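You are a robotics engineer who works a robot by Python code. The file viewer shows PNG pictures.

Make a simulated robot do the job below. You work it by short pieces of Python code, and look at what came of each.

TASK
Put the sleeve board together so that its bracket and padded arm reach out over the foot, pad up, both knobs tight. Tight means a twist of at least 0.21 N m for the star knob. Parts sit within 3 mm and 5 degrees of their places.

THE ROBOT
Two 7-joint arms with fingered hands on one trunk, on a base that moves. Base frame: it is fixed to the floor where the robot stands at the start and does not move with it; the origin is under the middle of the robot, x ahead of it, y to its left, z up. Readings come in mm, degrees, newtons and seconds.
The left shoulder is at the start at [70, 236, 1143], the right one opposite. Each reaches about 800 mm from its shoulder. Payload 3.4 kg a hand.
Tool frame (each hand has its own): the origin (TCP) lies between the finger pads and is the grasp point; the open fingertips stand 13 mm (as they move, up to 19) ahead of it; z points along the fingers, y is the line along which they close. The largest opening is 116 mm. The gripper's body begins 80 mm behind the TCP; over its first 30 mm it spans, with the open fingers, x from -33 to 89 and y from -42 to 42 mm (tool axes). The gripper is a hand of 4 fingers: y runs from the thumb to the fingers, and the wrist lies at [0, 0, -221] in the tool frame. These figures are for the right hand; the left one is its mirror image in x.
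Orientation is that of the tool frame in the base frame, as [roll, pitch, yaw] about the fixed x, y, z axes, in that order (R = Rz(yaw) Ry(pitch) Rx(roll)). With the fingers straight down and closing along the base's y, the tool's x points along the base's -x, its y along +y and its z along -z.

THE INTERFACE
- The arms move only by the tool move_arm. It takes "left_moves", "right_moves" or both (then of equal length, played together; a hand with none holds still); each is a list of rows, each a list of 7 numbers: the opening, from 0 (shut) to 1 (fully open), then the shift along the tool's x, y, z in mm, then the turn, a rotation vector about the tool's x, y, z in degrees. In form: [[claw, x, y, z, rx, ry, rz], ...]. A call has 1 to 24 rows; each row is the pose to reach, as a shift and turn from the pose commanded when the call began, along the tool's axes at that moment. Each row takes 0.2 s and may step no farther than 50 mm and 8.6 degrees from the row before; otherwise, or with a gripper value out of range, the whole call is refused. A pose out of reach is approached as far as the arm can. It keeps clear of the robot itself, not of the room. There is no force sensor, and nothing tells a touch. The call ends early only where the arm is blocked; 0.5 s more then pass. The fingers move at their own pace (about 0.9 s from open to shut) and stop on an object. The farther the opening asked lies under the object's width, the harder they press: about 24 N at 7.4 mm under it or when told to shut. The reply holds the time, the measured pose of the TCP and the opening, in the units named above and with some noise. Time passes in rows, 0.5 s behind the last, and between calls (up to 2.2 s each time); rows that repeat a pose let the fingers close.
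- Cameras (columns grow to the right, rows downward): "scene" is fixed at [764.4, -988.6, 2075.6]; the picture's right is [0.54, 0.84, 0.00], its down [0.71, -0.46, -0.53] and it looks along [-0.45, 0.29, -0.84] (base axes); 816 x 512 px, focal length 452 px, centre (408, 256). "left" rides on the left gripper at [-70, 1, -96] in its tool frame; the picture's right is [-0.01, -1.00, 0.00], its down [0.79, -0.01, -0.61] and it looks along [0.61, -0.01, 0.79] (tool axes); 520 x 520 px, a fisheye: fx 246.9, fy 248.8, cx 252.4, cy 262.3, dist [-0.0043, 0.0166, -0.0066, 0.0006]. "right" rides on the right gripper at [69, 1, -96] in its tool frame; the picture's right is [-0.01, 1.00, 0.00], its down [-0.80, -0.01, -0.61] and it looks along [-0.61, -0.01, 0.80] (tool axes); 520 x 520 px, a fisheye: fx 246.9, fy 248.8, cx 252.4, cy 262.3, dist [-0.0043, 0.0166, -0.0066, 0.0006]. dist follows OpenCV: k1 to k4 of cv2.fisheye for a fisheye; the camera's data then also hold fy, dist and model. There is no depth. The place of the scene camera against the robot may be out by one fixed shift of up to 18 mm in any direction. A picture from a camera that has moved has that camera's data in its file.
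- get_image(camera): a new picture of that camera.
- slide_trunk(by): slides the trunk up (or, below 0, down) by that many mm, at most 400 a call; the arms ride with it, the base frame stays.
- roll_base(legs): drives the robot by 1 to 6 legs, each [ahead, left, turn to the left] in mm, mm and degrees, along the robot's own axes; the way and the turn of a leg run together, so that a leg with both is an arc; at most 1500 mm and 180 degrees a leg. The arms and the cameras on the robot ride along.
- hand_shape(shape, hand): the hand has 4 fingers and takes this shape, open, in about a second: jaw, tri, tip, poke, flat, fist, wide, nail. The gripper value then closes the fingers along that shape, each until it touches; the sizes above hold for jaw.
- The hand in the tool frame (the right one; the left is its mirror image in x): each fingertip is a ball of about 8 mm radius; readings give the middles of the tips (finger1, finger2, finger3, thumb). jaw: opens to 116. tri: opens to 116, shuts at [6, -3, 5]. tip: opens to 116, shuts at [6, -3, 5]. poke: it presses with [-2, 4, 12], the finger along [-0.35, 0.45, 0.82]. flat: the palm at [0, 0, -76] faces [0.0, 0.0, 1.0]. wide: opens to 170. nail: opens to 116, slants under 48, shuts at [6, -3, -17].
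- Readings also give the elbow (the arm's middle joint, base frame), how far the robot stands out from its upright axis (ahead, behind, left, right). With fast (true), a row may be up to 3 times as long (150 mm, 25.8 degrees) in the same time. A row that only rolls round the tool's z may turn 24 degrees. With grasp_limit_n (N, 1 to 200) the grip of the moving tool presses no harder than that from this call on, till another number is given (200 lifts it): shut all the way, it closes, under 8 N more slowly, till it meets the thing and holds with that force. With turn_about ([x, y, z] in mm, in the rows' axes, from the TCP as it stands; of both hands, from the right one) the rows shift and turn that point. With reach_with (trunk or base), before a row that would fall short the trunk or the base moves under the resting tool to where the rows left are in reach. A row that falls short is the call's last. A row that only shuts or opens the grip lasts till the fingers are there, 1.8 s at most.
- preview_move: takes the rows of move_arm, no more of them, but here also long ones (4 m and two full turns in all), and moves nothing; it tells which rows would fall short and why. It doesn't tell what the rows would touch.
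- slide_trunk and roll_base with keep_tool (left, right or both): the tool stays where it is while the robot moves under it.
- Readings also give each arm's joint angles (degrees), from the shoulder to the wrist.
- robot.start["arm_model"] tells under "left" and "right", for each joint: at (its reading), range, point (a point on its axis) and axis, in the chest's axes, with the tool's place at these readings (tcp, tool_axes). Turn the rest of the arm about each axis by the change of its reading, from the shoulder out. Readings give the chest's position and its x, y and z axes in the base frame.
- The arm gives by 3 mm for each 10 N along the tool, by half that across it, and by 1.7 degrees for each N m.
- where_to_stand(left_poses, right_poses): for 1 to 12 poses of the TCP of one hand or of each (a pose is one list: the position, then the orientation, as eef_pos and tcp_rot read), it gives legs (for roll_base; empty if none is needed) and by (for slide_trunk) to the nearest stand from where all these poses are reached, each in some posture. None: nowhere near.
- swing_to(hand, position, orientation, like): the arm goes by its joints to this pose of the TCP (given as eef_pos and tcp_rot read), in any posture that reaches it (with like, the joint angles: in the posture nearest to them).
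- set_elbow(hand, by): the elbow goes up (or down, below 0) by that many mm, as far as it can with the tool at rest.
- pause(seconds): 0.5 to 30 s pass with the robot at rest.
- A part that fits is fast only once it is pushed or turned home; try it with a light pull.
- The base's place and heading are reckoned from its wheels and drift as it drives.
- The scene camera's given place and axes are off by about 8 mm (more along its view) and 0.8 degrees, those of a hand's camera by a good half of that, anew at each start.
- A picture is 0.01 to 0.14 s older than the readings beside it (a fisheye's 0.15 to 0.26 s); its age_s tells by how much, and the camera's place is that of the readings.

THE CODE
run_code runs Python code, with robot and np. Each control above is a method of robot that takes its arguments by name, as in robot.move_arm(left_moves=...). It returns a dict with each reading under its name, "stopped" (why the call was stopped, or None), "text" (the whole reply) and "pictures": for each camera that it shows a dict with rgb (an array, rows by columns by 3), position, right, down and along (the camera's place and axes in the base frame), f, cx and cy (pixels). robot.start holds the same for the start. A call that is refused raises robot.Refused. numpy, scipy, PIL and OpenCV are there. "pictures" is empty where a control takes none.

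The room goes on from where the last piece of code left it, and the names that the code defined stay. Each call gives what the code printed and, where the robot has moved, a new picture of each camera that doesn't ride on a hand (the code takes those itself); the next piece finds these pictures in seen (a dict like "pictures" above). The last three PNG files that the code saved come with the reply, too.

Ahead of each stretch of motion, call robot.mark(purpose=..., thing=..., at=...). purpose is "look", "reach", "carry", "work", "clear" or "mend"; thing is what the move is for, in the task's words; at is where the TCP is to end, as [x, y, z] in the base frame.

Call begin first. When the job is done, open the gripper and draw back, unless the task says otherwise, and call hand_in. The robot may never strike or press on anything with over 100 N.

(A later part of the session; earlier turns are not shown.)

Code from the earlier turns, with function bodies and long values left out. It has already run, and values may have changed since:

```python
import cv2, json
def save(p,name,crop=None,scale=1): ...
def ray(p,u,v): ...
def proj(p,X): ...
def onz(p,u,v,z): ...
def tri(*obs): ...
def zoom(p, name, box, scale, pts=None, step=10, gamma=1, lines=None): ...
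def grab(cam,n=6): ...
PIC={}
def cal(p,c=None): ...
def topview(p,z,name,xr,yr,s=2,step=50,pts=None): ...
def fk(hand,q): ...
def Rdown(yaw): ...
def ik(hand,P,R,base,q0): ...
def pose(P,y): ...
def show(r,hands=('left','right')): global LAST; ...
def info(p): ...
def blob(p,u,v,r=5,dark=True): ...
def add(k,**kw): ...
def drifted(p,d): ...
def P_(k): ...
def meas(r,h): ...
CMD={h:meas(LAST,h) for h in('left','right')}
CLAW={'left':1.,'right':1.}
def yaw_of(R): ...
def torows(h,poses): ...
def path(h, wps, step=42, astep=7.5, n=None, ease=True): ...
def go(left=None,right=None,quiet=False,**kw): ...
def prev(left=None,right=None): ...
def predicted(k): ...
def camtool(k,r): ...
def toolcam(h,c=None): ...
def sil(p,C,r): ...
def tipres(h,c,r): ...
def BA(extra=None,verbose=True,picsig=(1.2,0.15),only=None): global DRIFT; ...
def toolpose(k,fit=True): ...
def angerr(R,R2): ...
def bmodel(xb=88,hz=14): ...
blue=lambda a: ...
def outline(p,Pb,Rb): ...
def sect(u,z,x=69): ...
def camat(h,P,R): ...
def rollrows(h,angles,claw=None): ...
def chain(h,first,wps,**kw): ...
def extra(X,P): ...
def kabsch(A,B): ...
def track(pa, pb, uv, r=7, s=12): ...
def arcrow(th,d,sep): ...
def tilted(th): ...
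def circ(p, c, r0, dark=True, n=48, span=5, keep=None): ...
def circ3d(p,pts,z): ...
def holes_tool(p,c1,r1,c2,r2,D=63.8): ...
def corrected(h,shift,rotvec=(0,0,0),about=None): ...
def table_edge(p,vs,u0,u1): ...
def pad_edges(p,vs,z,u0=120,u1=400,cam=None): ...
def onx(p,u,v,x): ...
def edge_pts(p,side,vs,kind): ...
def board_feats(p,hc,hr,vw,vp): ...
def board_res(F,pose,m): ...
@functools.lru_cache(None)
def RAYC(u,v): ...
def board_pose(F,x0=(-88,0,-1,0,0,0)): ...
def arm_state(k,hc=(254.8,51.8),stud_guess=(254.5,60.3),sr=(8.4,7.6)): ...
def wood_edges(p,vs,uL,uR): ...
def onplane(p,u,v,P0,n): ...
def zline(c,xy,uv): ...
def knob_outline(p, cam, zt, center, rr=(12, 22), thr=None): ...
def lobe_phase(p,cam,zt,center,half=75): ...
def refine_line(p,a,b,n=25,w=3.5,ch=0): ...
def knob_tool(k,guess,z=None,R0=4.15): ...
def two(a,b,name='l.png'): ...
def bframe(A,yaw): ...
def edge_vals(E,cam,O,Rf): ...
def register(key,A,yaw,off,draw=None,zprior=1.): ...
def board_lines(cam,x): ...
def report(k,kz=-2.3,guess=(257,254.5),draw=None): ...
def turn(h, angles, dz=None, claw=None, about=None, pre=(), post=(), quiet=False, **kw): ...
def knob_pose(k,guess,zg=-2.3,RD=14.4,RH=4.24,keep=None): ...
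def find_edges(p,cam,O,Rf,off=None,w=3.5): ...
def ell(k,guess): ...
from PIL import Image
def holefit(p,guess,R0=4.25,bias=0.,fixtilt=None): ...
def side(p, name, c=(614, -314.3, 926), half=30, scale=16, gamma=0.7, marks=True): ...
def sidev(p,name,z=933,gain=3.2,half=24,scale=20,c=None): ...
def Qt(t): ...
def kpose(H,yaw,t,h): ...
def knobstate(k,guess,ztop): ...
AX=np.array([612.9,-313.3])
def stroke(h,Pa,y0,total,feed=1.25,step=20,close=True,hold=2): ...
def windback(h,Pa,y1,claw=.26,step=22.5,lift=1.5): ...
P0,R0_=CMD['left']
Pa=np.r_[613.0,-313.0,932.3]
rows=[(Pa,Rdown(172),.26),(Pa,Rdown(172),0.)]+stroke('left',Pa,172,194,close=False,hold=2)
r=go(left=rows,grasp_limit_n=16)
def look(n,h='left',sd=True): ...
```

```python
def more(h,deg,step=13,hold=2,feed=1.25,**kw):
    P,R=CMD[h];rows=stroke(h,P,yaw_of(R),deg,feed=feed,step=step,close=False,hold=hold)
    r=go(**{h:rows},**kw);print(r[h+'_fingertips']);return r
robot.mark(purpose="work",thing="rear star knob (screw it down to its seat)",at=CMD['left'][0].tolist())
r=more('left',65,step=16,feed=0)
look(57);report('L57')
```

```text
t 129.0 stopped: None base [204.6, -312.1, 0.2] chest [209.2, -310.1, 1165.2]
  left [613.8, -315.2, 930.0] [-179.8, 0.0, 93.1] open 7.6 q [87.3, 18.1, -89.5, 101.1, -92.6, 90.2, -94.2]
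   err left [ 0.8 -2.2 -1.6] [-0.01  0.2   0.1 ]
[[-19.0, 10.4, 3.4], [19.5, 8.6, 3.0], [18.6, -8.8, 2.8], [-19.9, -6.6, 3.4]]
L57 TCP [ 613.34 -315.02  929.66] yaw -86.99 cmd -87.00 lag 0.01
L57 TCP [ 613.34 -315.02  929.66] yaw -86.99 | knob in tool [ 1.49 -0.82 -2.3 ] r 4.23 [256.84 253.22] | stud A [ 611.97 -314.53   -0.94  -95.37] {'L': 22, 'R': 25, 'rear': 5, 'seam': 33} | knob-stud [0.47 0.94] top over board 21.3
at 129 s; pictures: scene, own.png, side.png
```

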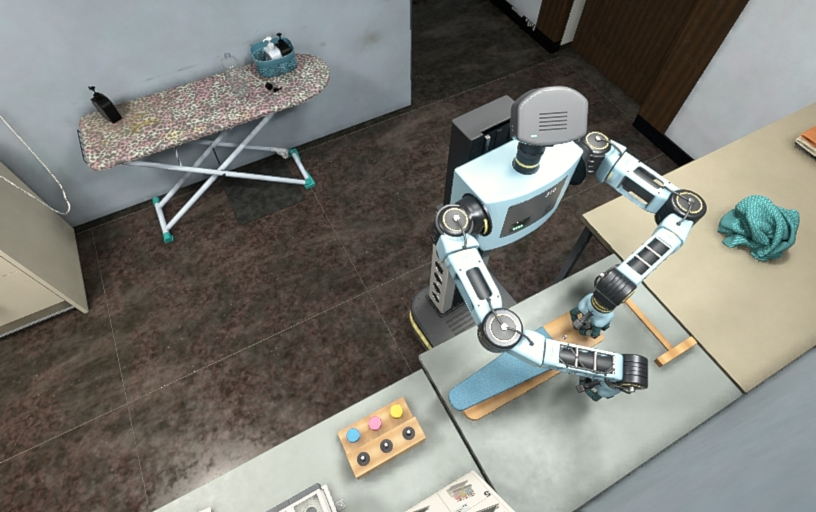

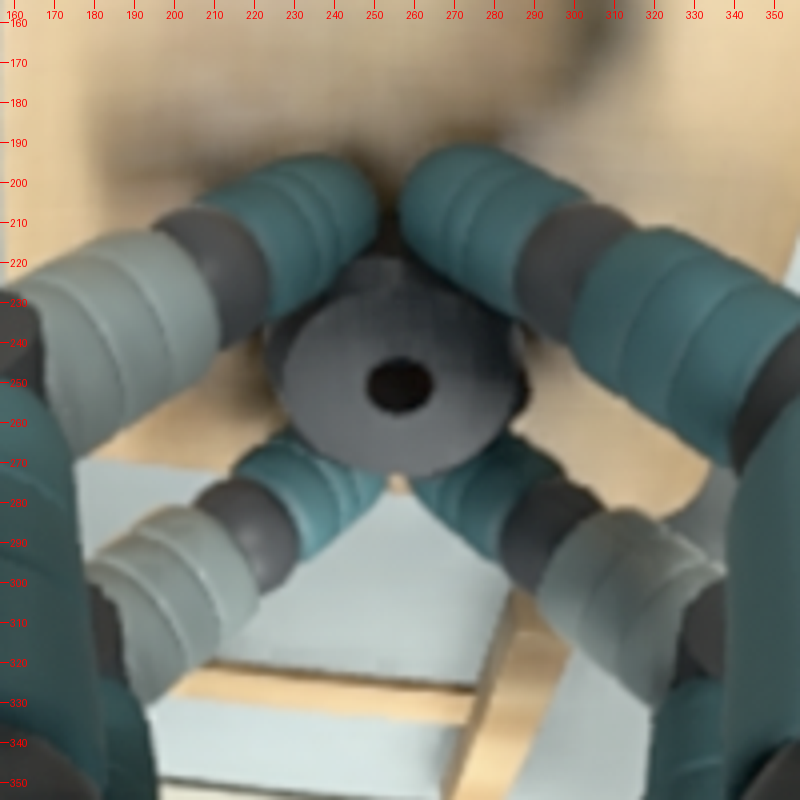

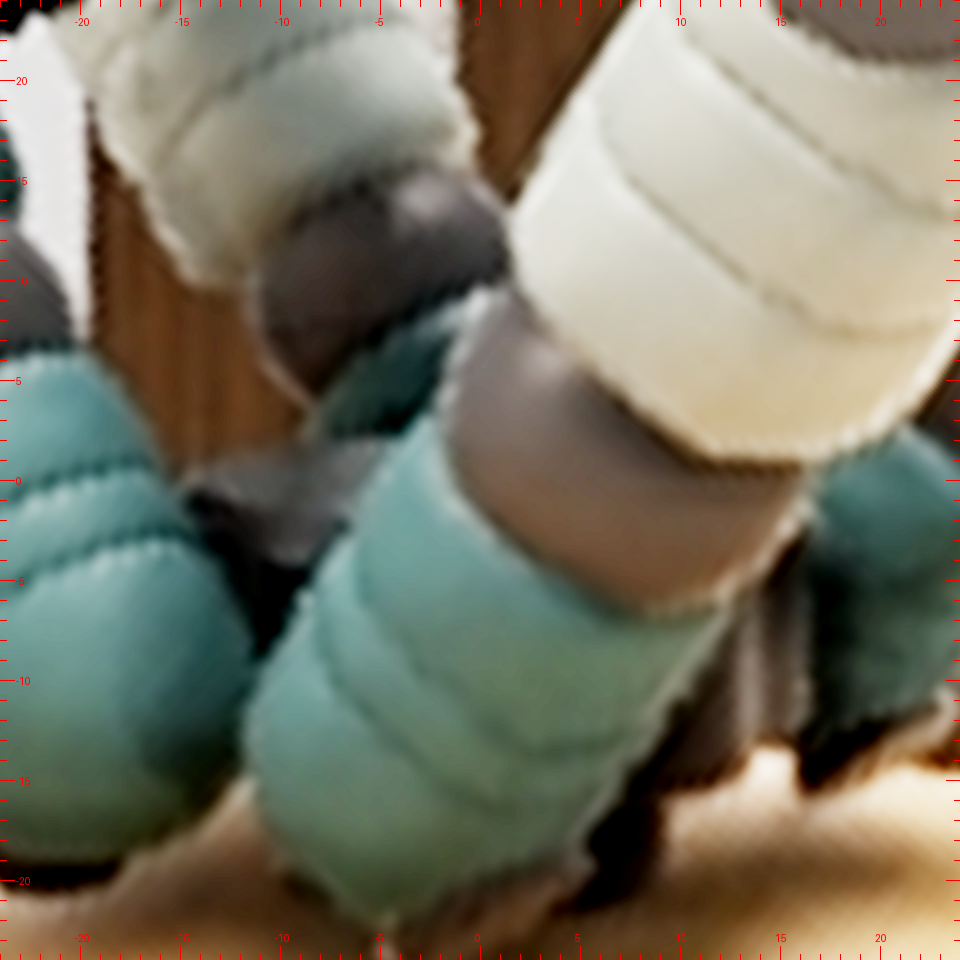

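```python
robot.mark(purpose="work",thing="rear star knob (screw it down to its seat)",at=CMD['left'][0].tolist())
r=more('left',60,step=15,feed=0)
look(58);report('L58')
```

```text
t 131.2 stopped: None base [204.6, -312.1, 0.2] chest [209.8, -310.0, 1165.2]
  left [614.3, -315.0, 930.4] [-180.0, 0.1, 33.5] open 6.8 q [87.8, 18.2, -89.9, 101.2, -92.3, 89.8, -153.7]
   err left [ 1.3 -2.  -1.2] [-0.05  0.08  0.5 ]
[[-18.6, 12.1, 5.2], [19.5, 8.6, 3.0], [18.6, -8.8, 2.8], [-20.5, -7.6, 3.2]]
L58 TCP [ 614.25 -314.64  929.74] yaw -146.74 cmd -147.00 lag 0.26
L58 TCP [ 614.25 -314.64  929.74] yaw -146.74 | knob in tool [ 1.68 -0.78 -2.3 ] r 4.07 [256.79 253.37] | stud A [ 613.61 -314.     -1.06  -94.19] {'L': 15, 'R': 37, 'rear': 12, 'seam': 33} | knob-stud [1.62 0.94] top over board 21.5
at 131 s; pictures: scene, own.png, side.png
```

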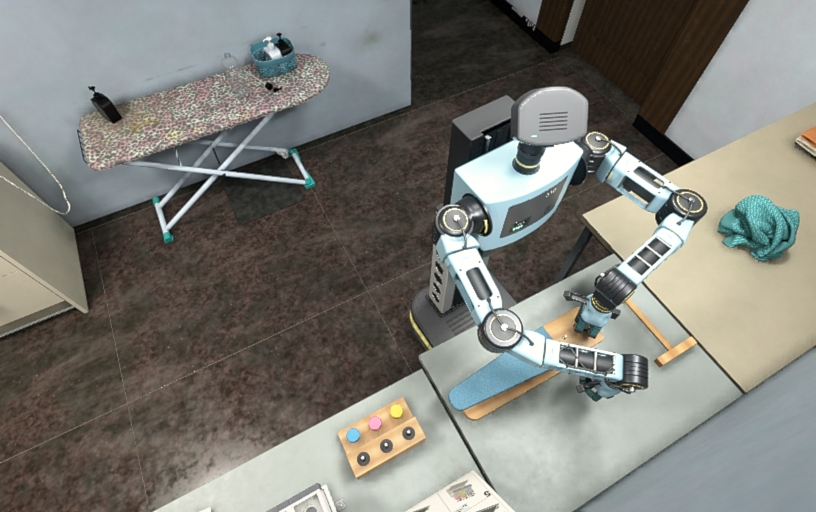

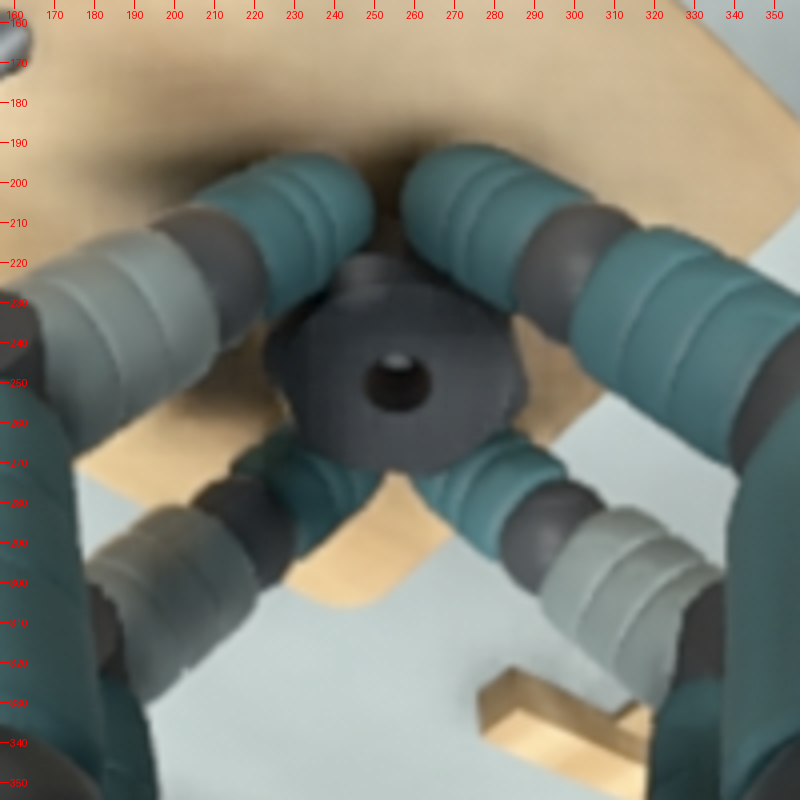

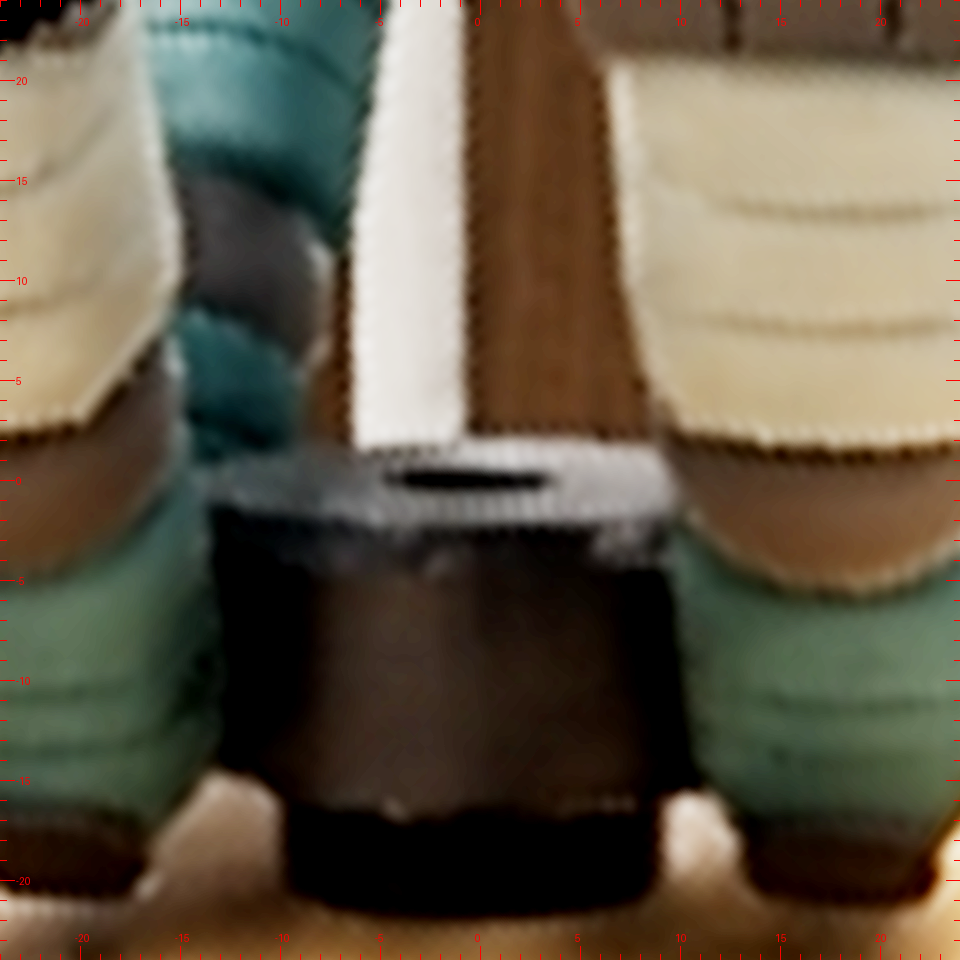

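```python
robot.mark(purpose="work",thing="rear star knob (tighten it)",at=CMD['left'][0].tolist())
P,R=CMD['left'];y=yaw_of(R)
rows=[(P,R,0.)]+[(P,Rdown(y-a),0.) for a in(3,7,11,14,14,14,14)]
r=go(left=rows,grasp_limit_n=30);print(r['left_fingertips'])
look(59);report('L59')
print([ (robot.get_image(camera='left')['left_tcp_rot'][2]) for _ in range(5)])
```

```text
t 132.9 stopped: None base [204.6, -312.1, 0.2] chest [212.5, -311.2, 1165.8]
  left [614.8, -312.5, 929.8] [179.9, 0.2, 19.2] open 6.7 q [87.8, 18.4, -90.0, 101.3, -92.2, 89.6, -167.9]
   err left [ 1.8  0.5 -1.8] [-0.16  0.16  0.2 ]
[[-18.3, 10.9, 3.4], [18.7, 8.0, 2.7], [19.1, -7.1, 3.2], [-20.5, -5.8, 2.1]]
L59 TCP [ 614.13 -314.47  929.47] yaw -160.84 cmd -161.00 lag 0.16
L59 TCP [ 614.13 -314.47  929.47] yaw -160.84 | knob in tool [ 1.49 -0.82 -2.3 ] r 4.22 [256.82 253.23] | stud A [ 613.98 -313.92   -1.07  -94.23] {'L': 13, 'R': 37, 'rear': 10, 'seam': 33} | knob-stud [1.29 0.72] top over board 21.2
Traceback (most recent call last):
  File "code110", line 6, in <module>
    print([ (robot.get_image(camera='left')['left_tcp_rot'][2]) for _ in range(5)])
             ~~~~~~~~~~~~~~~~~~~~~~~~~~~~~~^^^^^^^^^^^^^^^^
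KeyError: 'left_tcp_rot'
at 133 s; pictures: scene, own.png, side.png
```

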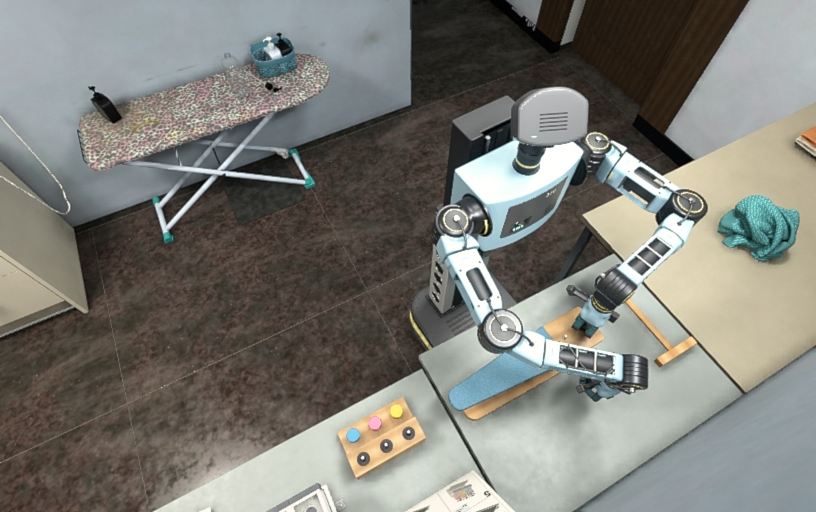

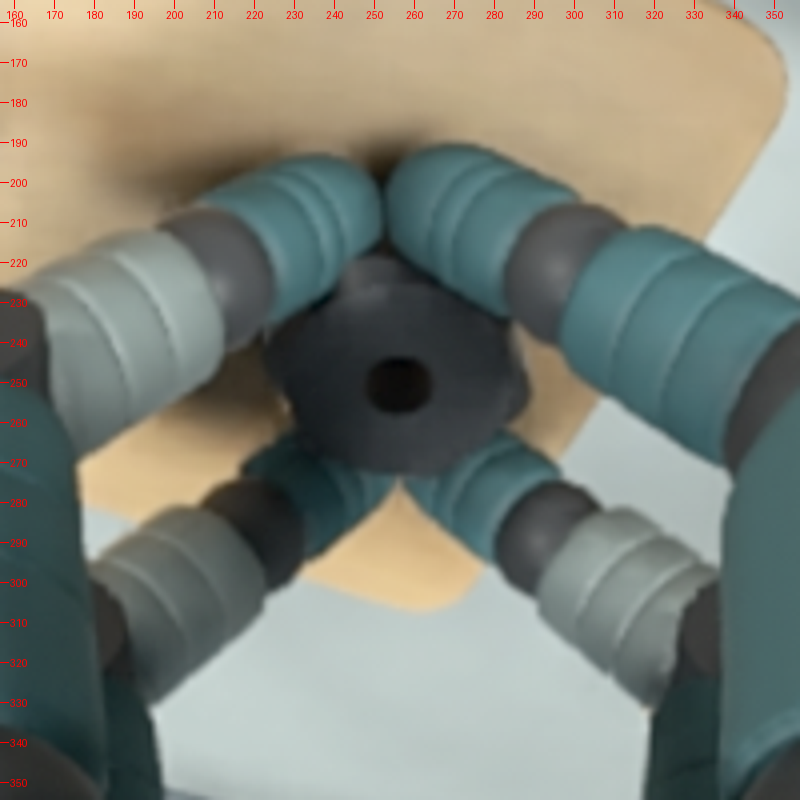

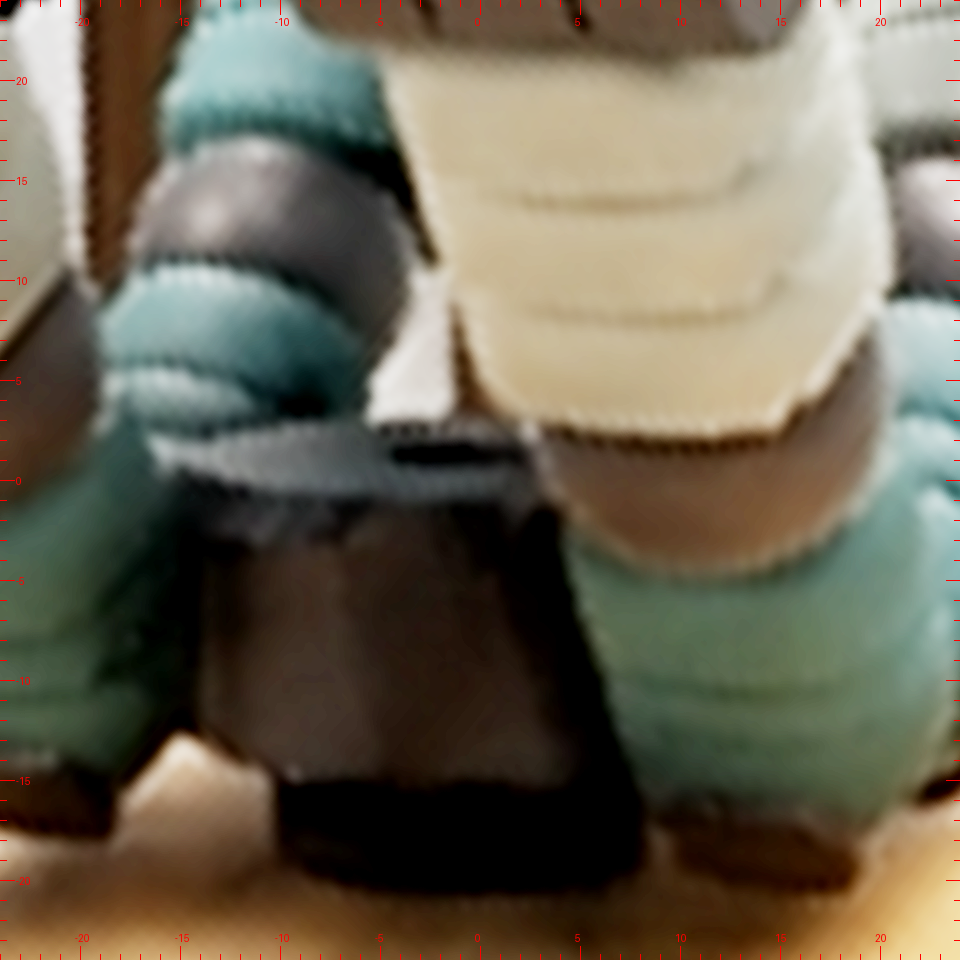

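```python
Pa=np.r_[612.9,-313.0,932.0]
P0,R0_=CMD['left']
rows=windback('left',Pa,32);rows[0]=(P0+[0,0,1.],R0_,.26);rows.insert(1,(P0+[0,0,1.2],R0_,.26))
robot.mark(purpose="reach",thing="rear star knob (new grip to tighten it)",at=Pa.tolist())
r=go(left=rows);print(r['left_fingertips'])
look(60);knobstate('L60',(258,249),931.2)
Image.fromarray(PIC['R60']['rgb']).resize((1040,1040)).save('r60.png')
```

```text
t 136.7 stopped: None base [204.6, -312.1, 0.2] chest [210.7, -310.7, 1165.9]
  left [615.3, -314.0, 933.2] [-180.0, -0.1, -148.0] open 31.0 q [85.1, 18.1, -86.8, 101.1, -94.4, 92.4, 24.9]
   err left [ 2.4 -1.   1.2] [-0.05  0.08  0.  ]
[[-19.7, 22.9, 5.0], [18.7, 22.4, 5.2], [18.7, -23.0, 5.4], [-19.1, -23.1, 5.2]]
L60 TCP [ 614.2  -313.43  932.38] yaw 32.15 cmd 32.00 lag 0.15
L60 yaw 32.2 knob in tool [ 1.97 -1.59  1.18] r 4.16 world [ 613.37 -315.83  931.21] lobes [34.9  1.  15.3 21.6] rel 2.8
at 137 s; pictures: scene, own.png, side.png, r60.png
```

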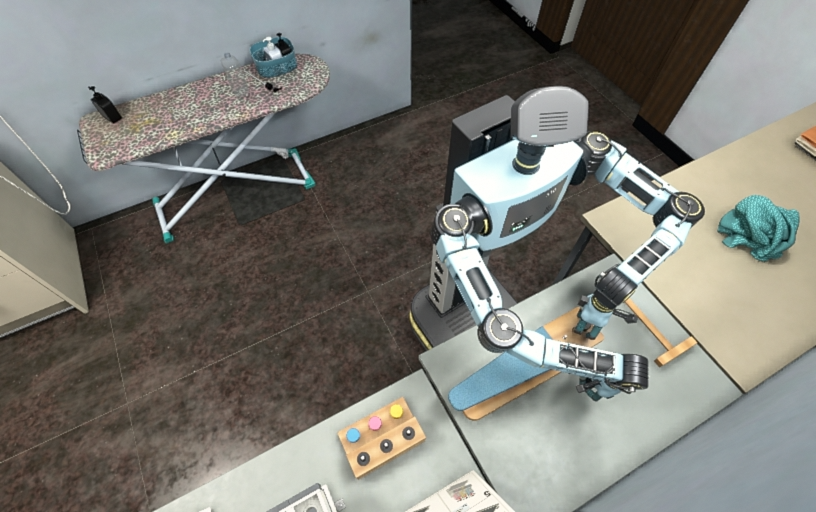

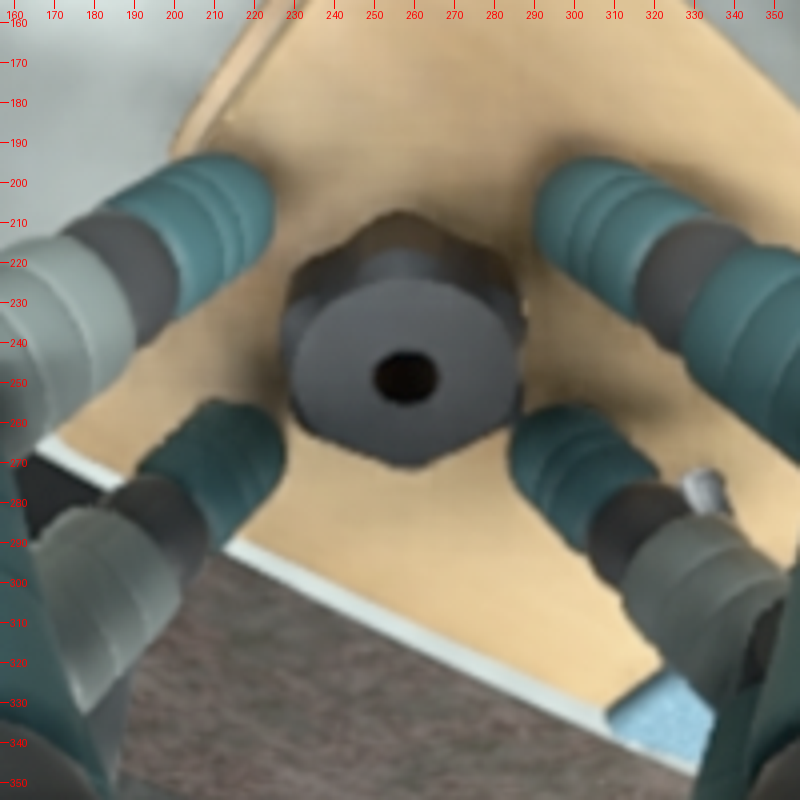

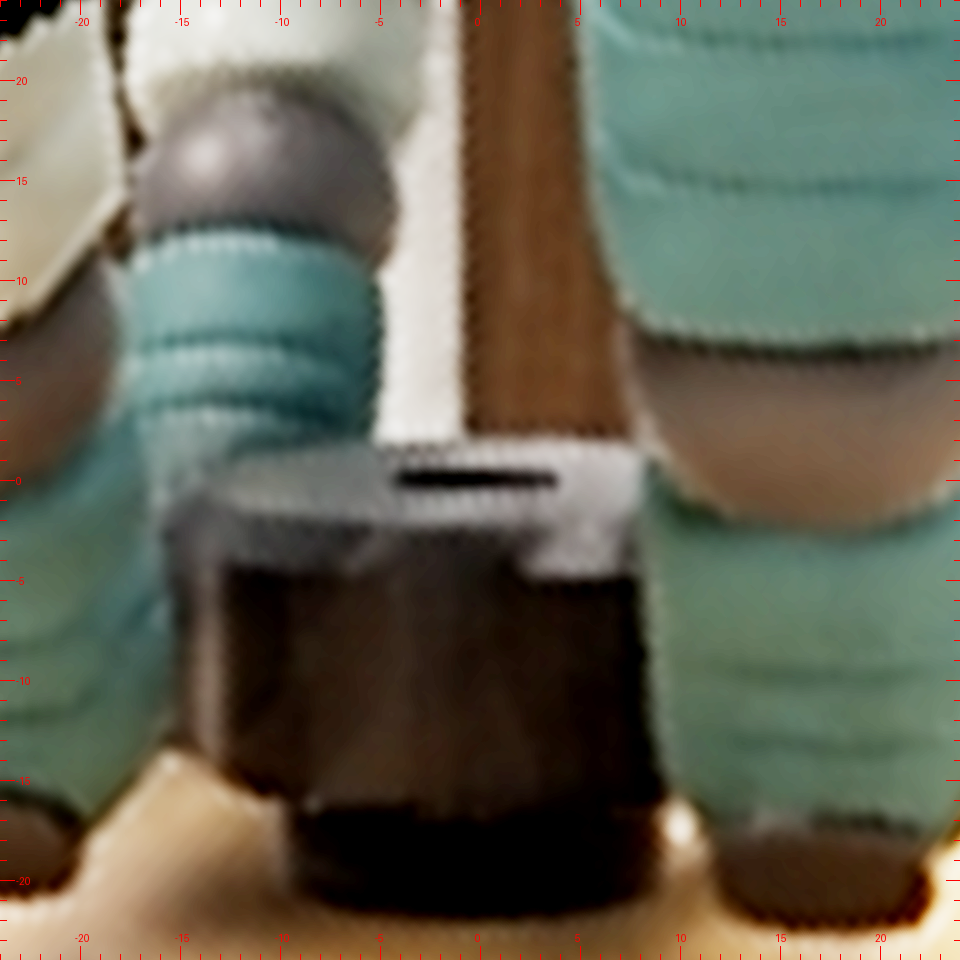

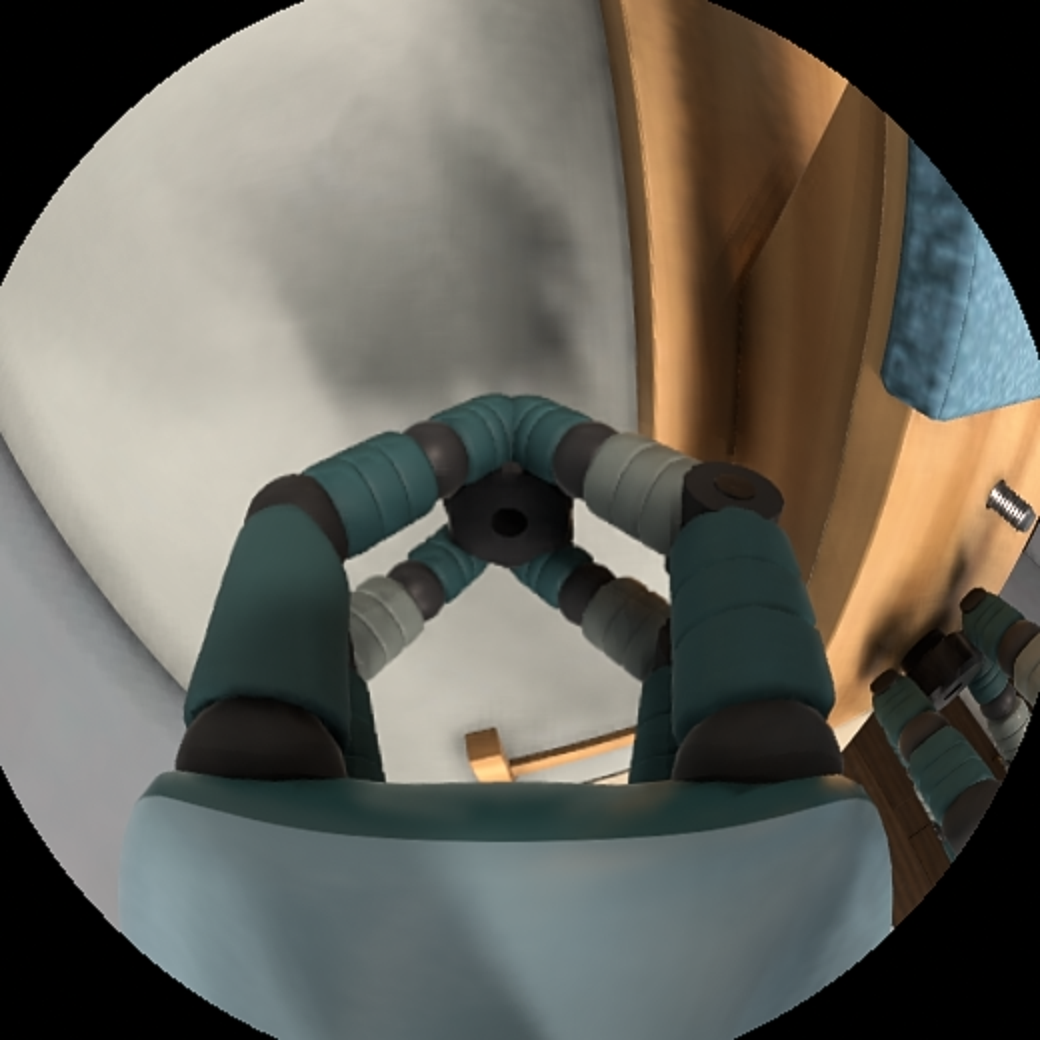

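```python
Pa=np.r_[612.5,-313.4,931.2]
robot.mark(purpose="work",thing="rear star knob (tighten it)",at=Pa.tolist())
rows=[(Pa,Rdown(35),.26),(Pa,Rdown(35),0.)]+stroke('left',Pa,35,40,feed=0,step=8,close=False,hold=3)
r=go(left=rows);print(r['left_fingertips'])
look(61);report('L61')
def shift(a,b,box):
    x0,y0,x1,y1=box;A=cv2.cvtColor(a['rgb'],cv2.COLOR_RGB2GRAY).astype(np.float32)[y0:y1,x0:x1];B=cv2.cvtColor(b['rgb'],cv2.COLOR_RGB2GRAY).astype(np.float32)[y0:y1,x0:x1]
    W=np.eye(2,3,dtype=np.float32);cc,W=cv2.findTransformECC(A,B,W,cv2.MOTION_TRANSLATION);return W[:,2].round(2),round(cc,3)
print('pad',shift(PIC['R60'],PIC['R61'],(435,80,485,215)),'rest',shift(PIC['R60'],PIC['R61'],(225,355,300,388)))
```

```text
t 139.5 stopped: None base [204.6, -312.1, 0.2] chest [211.1, -312.0, 1159.8]
  left [614.3, -312.9, 929.8] [179.9, -0.1, 175.1] open 10.2 q [87.9, 18.0, -89.2, 101.1, -92.0, 90.6, -11.9]
   err left [ 1.8  0.5 -1.4] [0.11 0.09 0.1 ]
[[-18.7, 9.7, 2.8], [19.2, 8.7, 3.1], [19.0, -9.0, 3.0], [-20.4, -9.1, 3.0]]
L61 TCP [ 613.88 -313.67  929.71] yaw -4.91 cmd -5.00 lag 0.09
L61 TCP [ 613.88 -313.67  929.71] yaw -4.91 | knob in tool [ 1.49 -1.2  -2.3 ] r 4.22 [257.18 253.23] | stud A [ 612.43 -314.86   -0.45  -94.11] {'L': 37, 'rear': 14, 'seam': 22} | knob-stud [-0.13  0.11] top over board 20.9
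pad (array([-0.25,  0.32], dtype=float32), 0.984) rest (array([-0.08, -0.02], dtype=float32), 0.997)
at 140 s; pictures: scene, own.png, side.png
```

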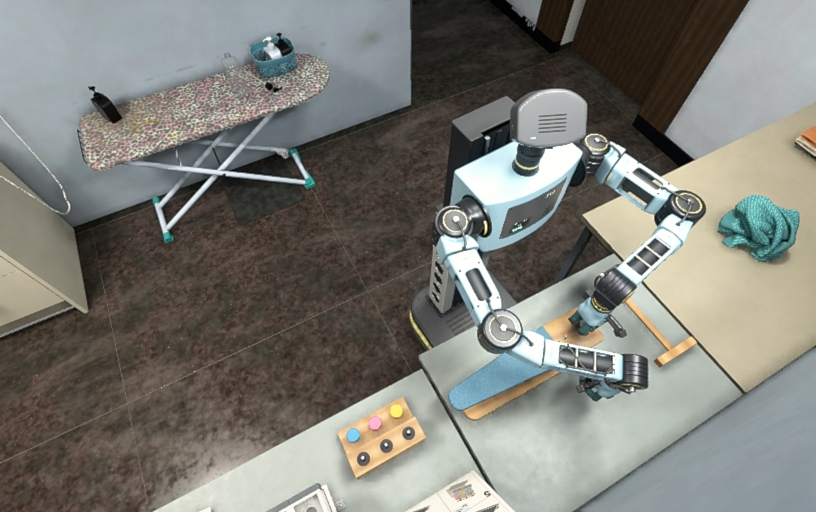

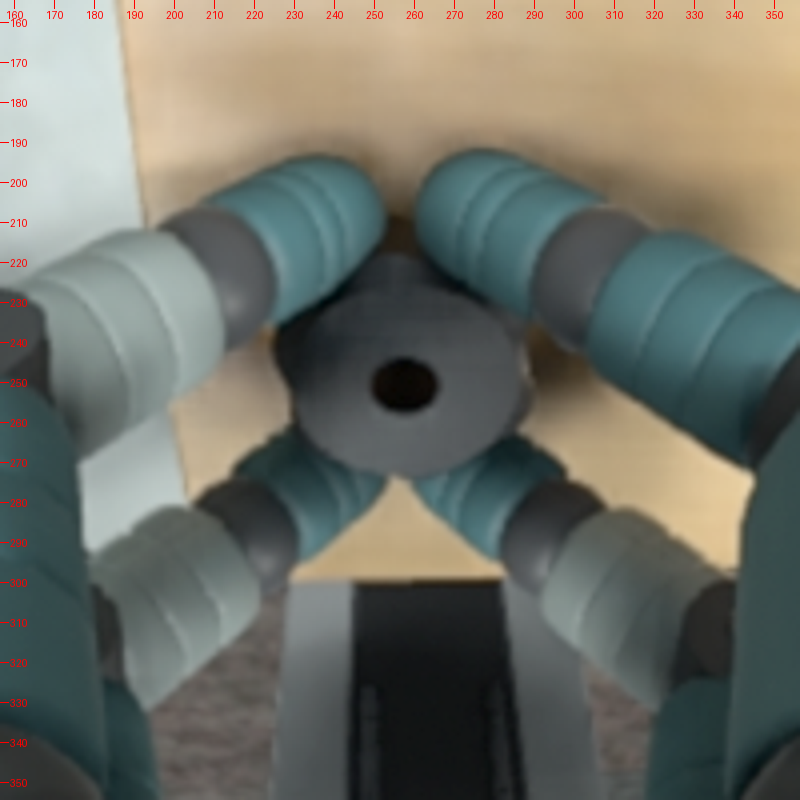

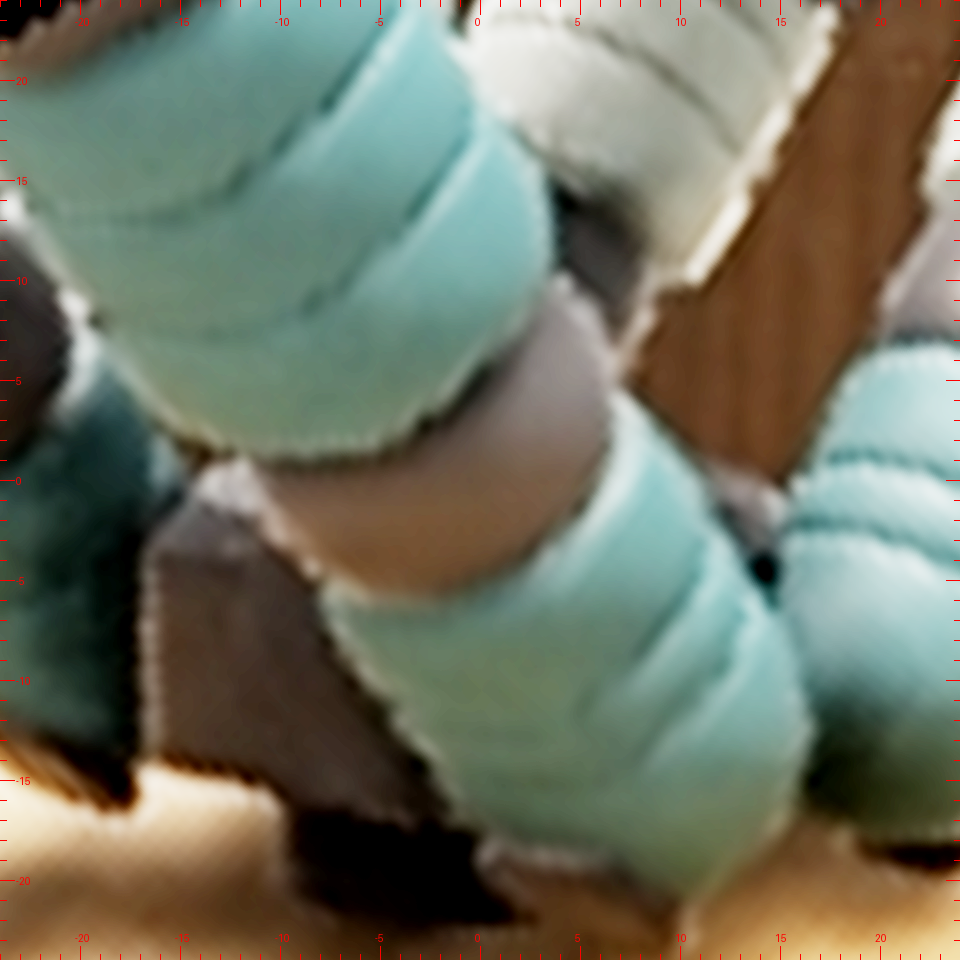

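```python
robot.mark(purpose="work",thing="rear star knob (tighten it)",at=CMD['left'][0].tolist())
r=more('left',45,step=8,hold=2,feed=0)
look(62);report('L62')
print('pad',shift(PIC['R61'],PIC['R62'],(435,80,485,215)),'rest',shift(PIC['R61'],PIC['R62'],(225,355,300,388)))
```

```text
t 142.8 stopped: None base [204.6, -312.1, 0.2] chest [211.9, -310.8, 1159.2]
  left [614.6, -312.8, 930.0] [-179.9, -0.1, 130.0] open 10.1 q [88.2, 18.1, -89.3, 101.2, -91.8, 90.4, -56.9]
   err left [ 2.1  0.6 -1.2] [0.01 0.14 0.  ]
[[-18.7, 9.7, 2.8], [19.2, 8.7, 3.1], [19.0, -9.0, 3.0], [-20.4, -9.1, 3.0]]
L62 TCP [ 615.11 -314.18  929.48] yaw -49.91 cmd -50.00 lag 0.09
L62 TCP [ 615.11 -314.18  929.48] yaw -49.91 | knob in tool [ 1.49 -1.19 -2.3 ] r 4.22 [257.17 253.22] | stud A [ 613.24 -314.82   -1.51  -94.04] {'L': 37, 'R': 17, 'seam': 33} | knob-stud [0.01 1.02] top over board 21.7
pad (array([ 1.01, -0.59], dtype=float32), 0.986) rest (array([0.26, 0.1 ], dtype=float32), 0.983)
at 143 s; pictures: scene, own.png, side.png
```

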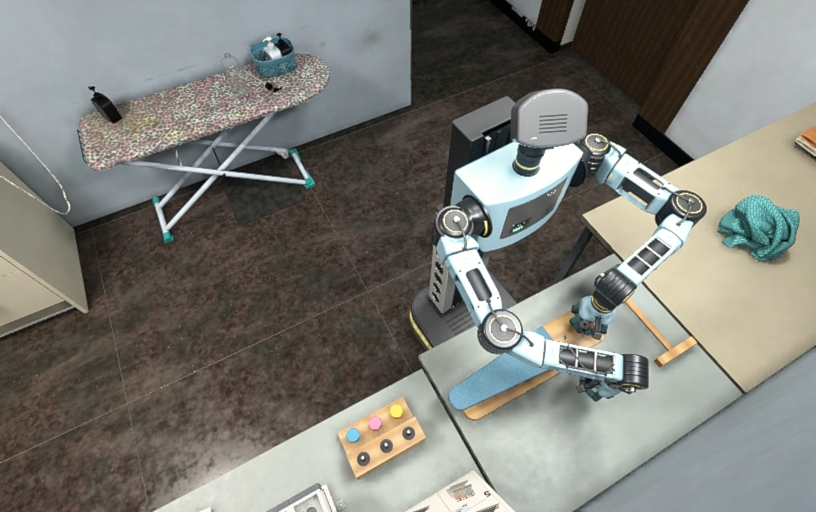

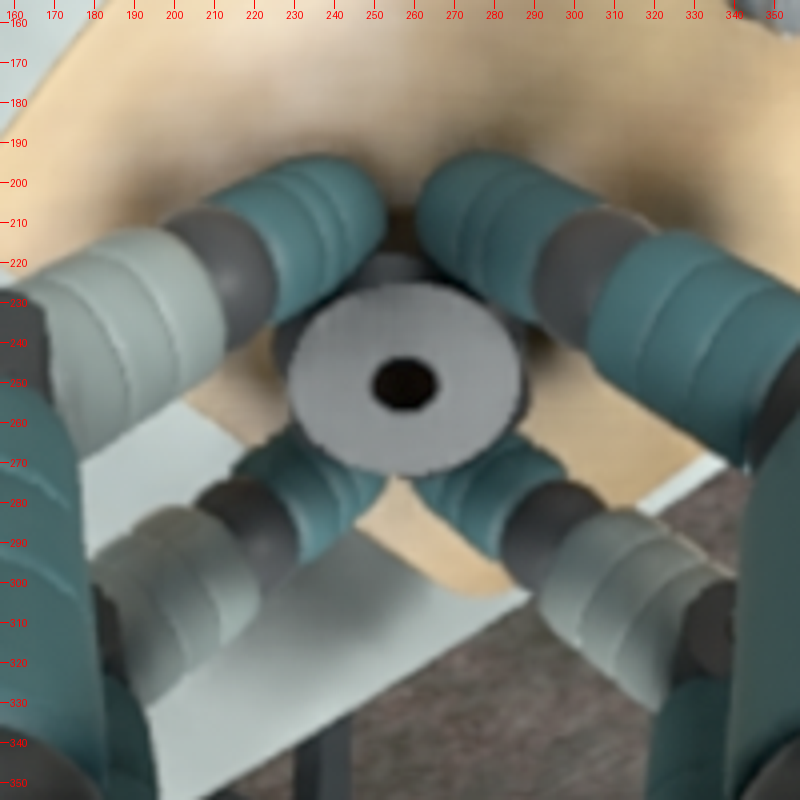

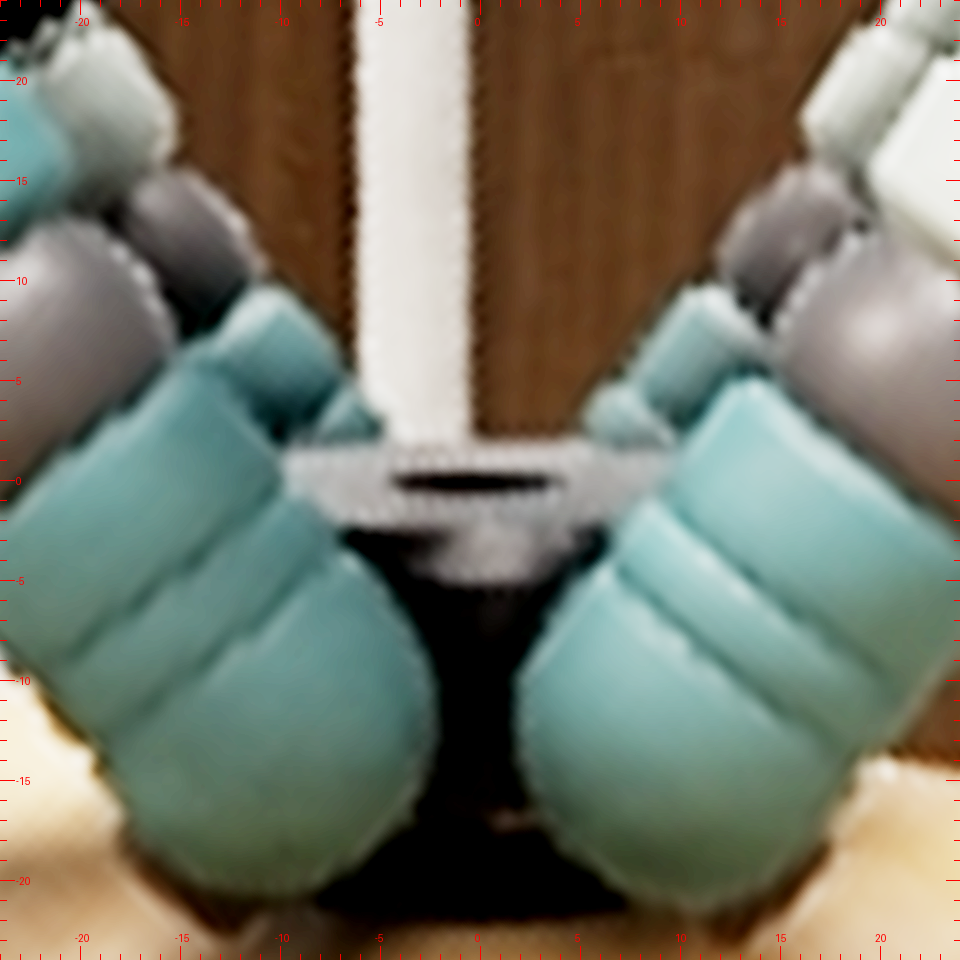

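```python
robot.mark(purpose="work",thing="rear star knob (tighten it)",at=CMD['left'][0].tolist())
r=more('left',50,step=10,hold=2,feed=0)
look(63);report('L63')
print('pad',shift(PIC['R62'],PIC['R63'],(435,80,485,215)),'rest',shift(PIC['R62'],PIC['R63'],(225,355,300,388)))
```

```text
t 145.1 stopped: None base [204.6, -312.1, 0.2] chest [211.9, -310.8, 1159.2]
  left [614.4, -312.9, 929.7] [-179.8, -0.2, 80.3] open 9.4 q [88.3, 18.0, -89.6, 101.2, -91.7, 90.3, -106.6]
   err left [ 1.9  0.5 -1.5] [0.23 0.16 0.3 ]
[[-19.0, 9.1, 3.2], [18.7, 8.3, 2.4], [19.0, -9.0, 3.0], [-20.3, -8.1, 3.4]]
L63 TCP [ 613.77 -315.29  929.71] yaw -99.71 cmd -100.00 lag 0.29
L63 TCP [ 613.77 -315.29  929.71] yaw -99.71 | knob in tool [ 1.53 -1.36 -2.3 ] r 4.21 [257.32 253.26] | stud A [ 611.89 -314.2    -0.8   -93.98] {'L': 23, 'R': 29, 'rear': 5, 'seam': 33} | knob-stud [0.81 0.63] top over board 21.2
pad (array([ 0.42, -0.01], dtype=float32), 0.96) rest (array([ 0.02, -0.11], dtype=float32), 0.994)
at 145 s; pictures: scene, own.png, side.png
```

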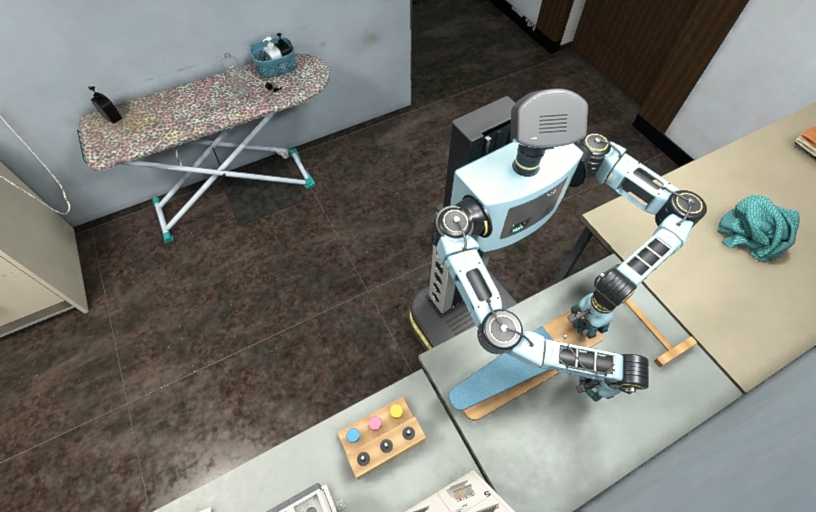

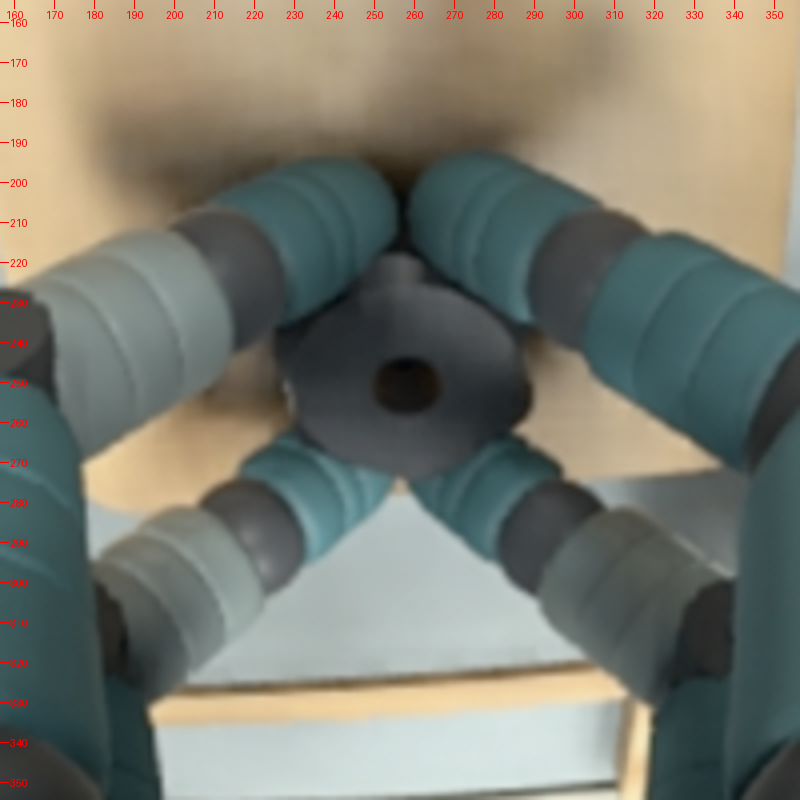

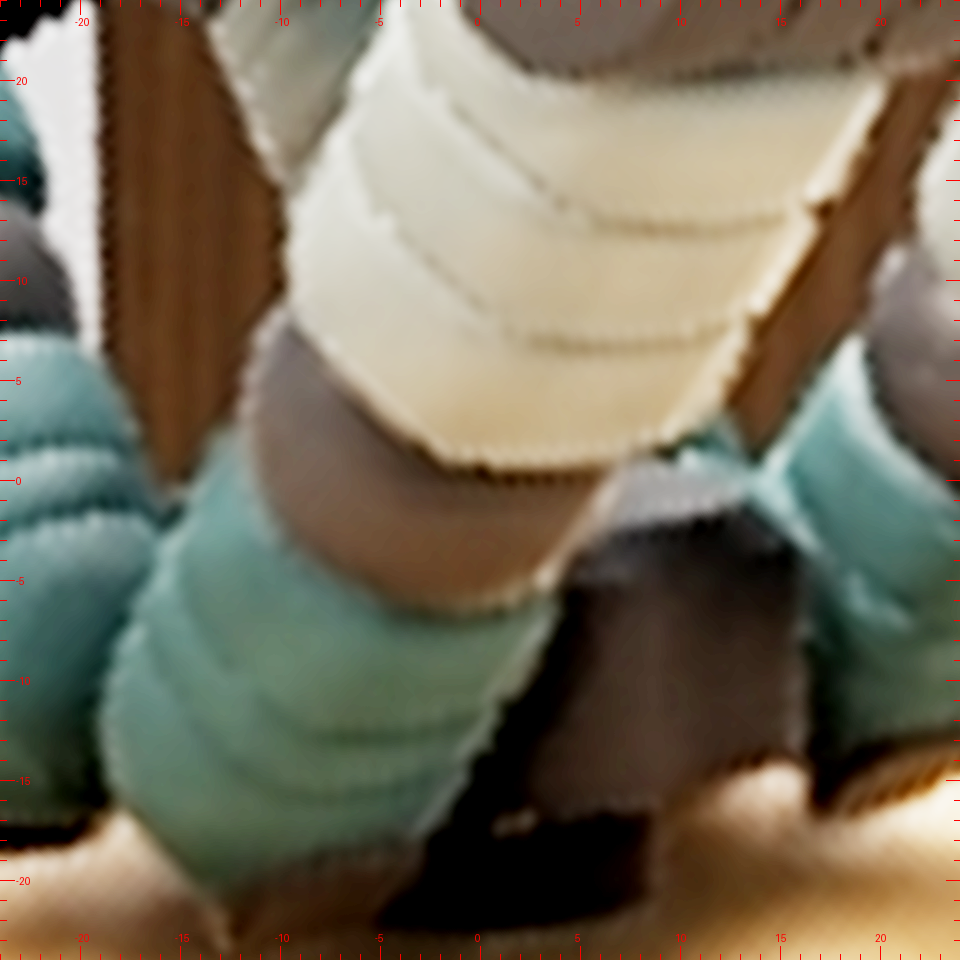

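```python
robot.mark(purpose="work",thing="rear star knob (tighten it)",at=CMD['left'][0].tolist())
r=more('left',44,step=9,hold=2,feed=0)
look(64);report('L64')
print('pad',shift(PIC['R63'],PIC['R64'],(435,80,485,215)),'rest',shift(PIC['R63'],PIC['R64'],(225,355,300,388)))
```

```text
t 147.3 stopped: None base [204.6, -312.2, 0.2] chest [211.3, -310.9, 1160.5]
  left [614.6, -313.4, 929.6] [-179.8, 0.1, 35.9] open 9.3 q [88.4, 18.0, -89.7, 101.1, -91.6, 90.2, -151.0]
   err left [ 2.1  0.  -1.6] [ 0.1  0.2 -0.1]
[[-19.0, 9.1, 3.2], [18.7, 8.3, 2.4], [18.9, -8.4, 2.4], [-19.1, -8.6, 2.0]]
L64 TCP [ 613.4  -316.06  929.25] yaw -144.00 cmd -144.00 lag -0.00
L64 TCP [ 613.4  -316.06  929.25] yaw -144.00 | knob in tool [ 1.51 -1.32 -2.3 ] r 4.22 [257.29 253.24] | stud A [ 612.65 -314.56   -1.1   -94.07] {'L': 14, 'R': 37, 'rear': 11, 'seam': 33} | knob-stud [1.2  0.45] top over board 21.0
pad (array([-0.21,  0.91], dtype=float32), 0.993) rest (array([-0.12,  0.07], dtype=float32), 0.993)
at 147 s; pictures: scene, own.png, side.png
```

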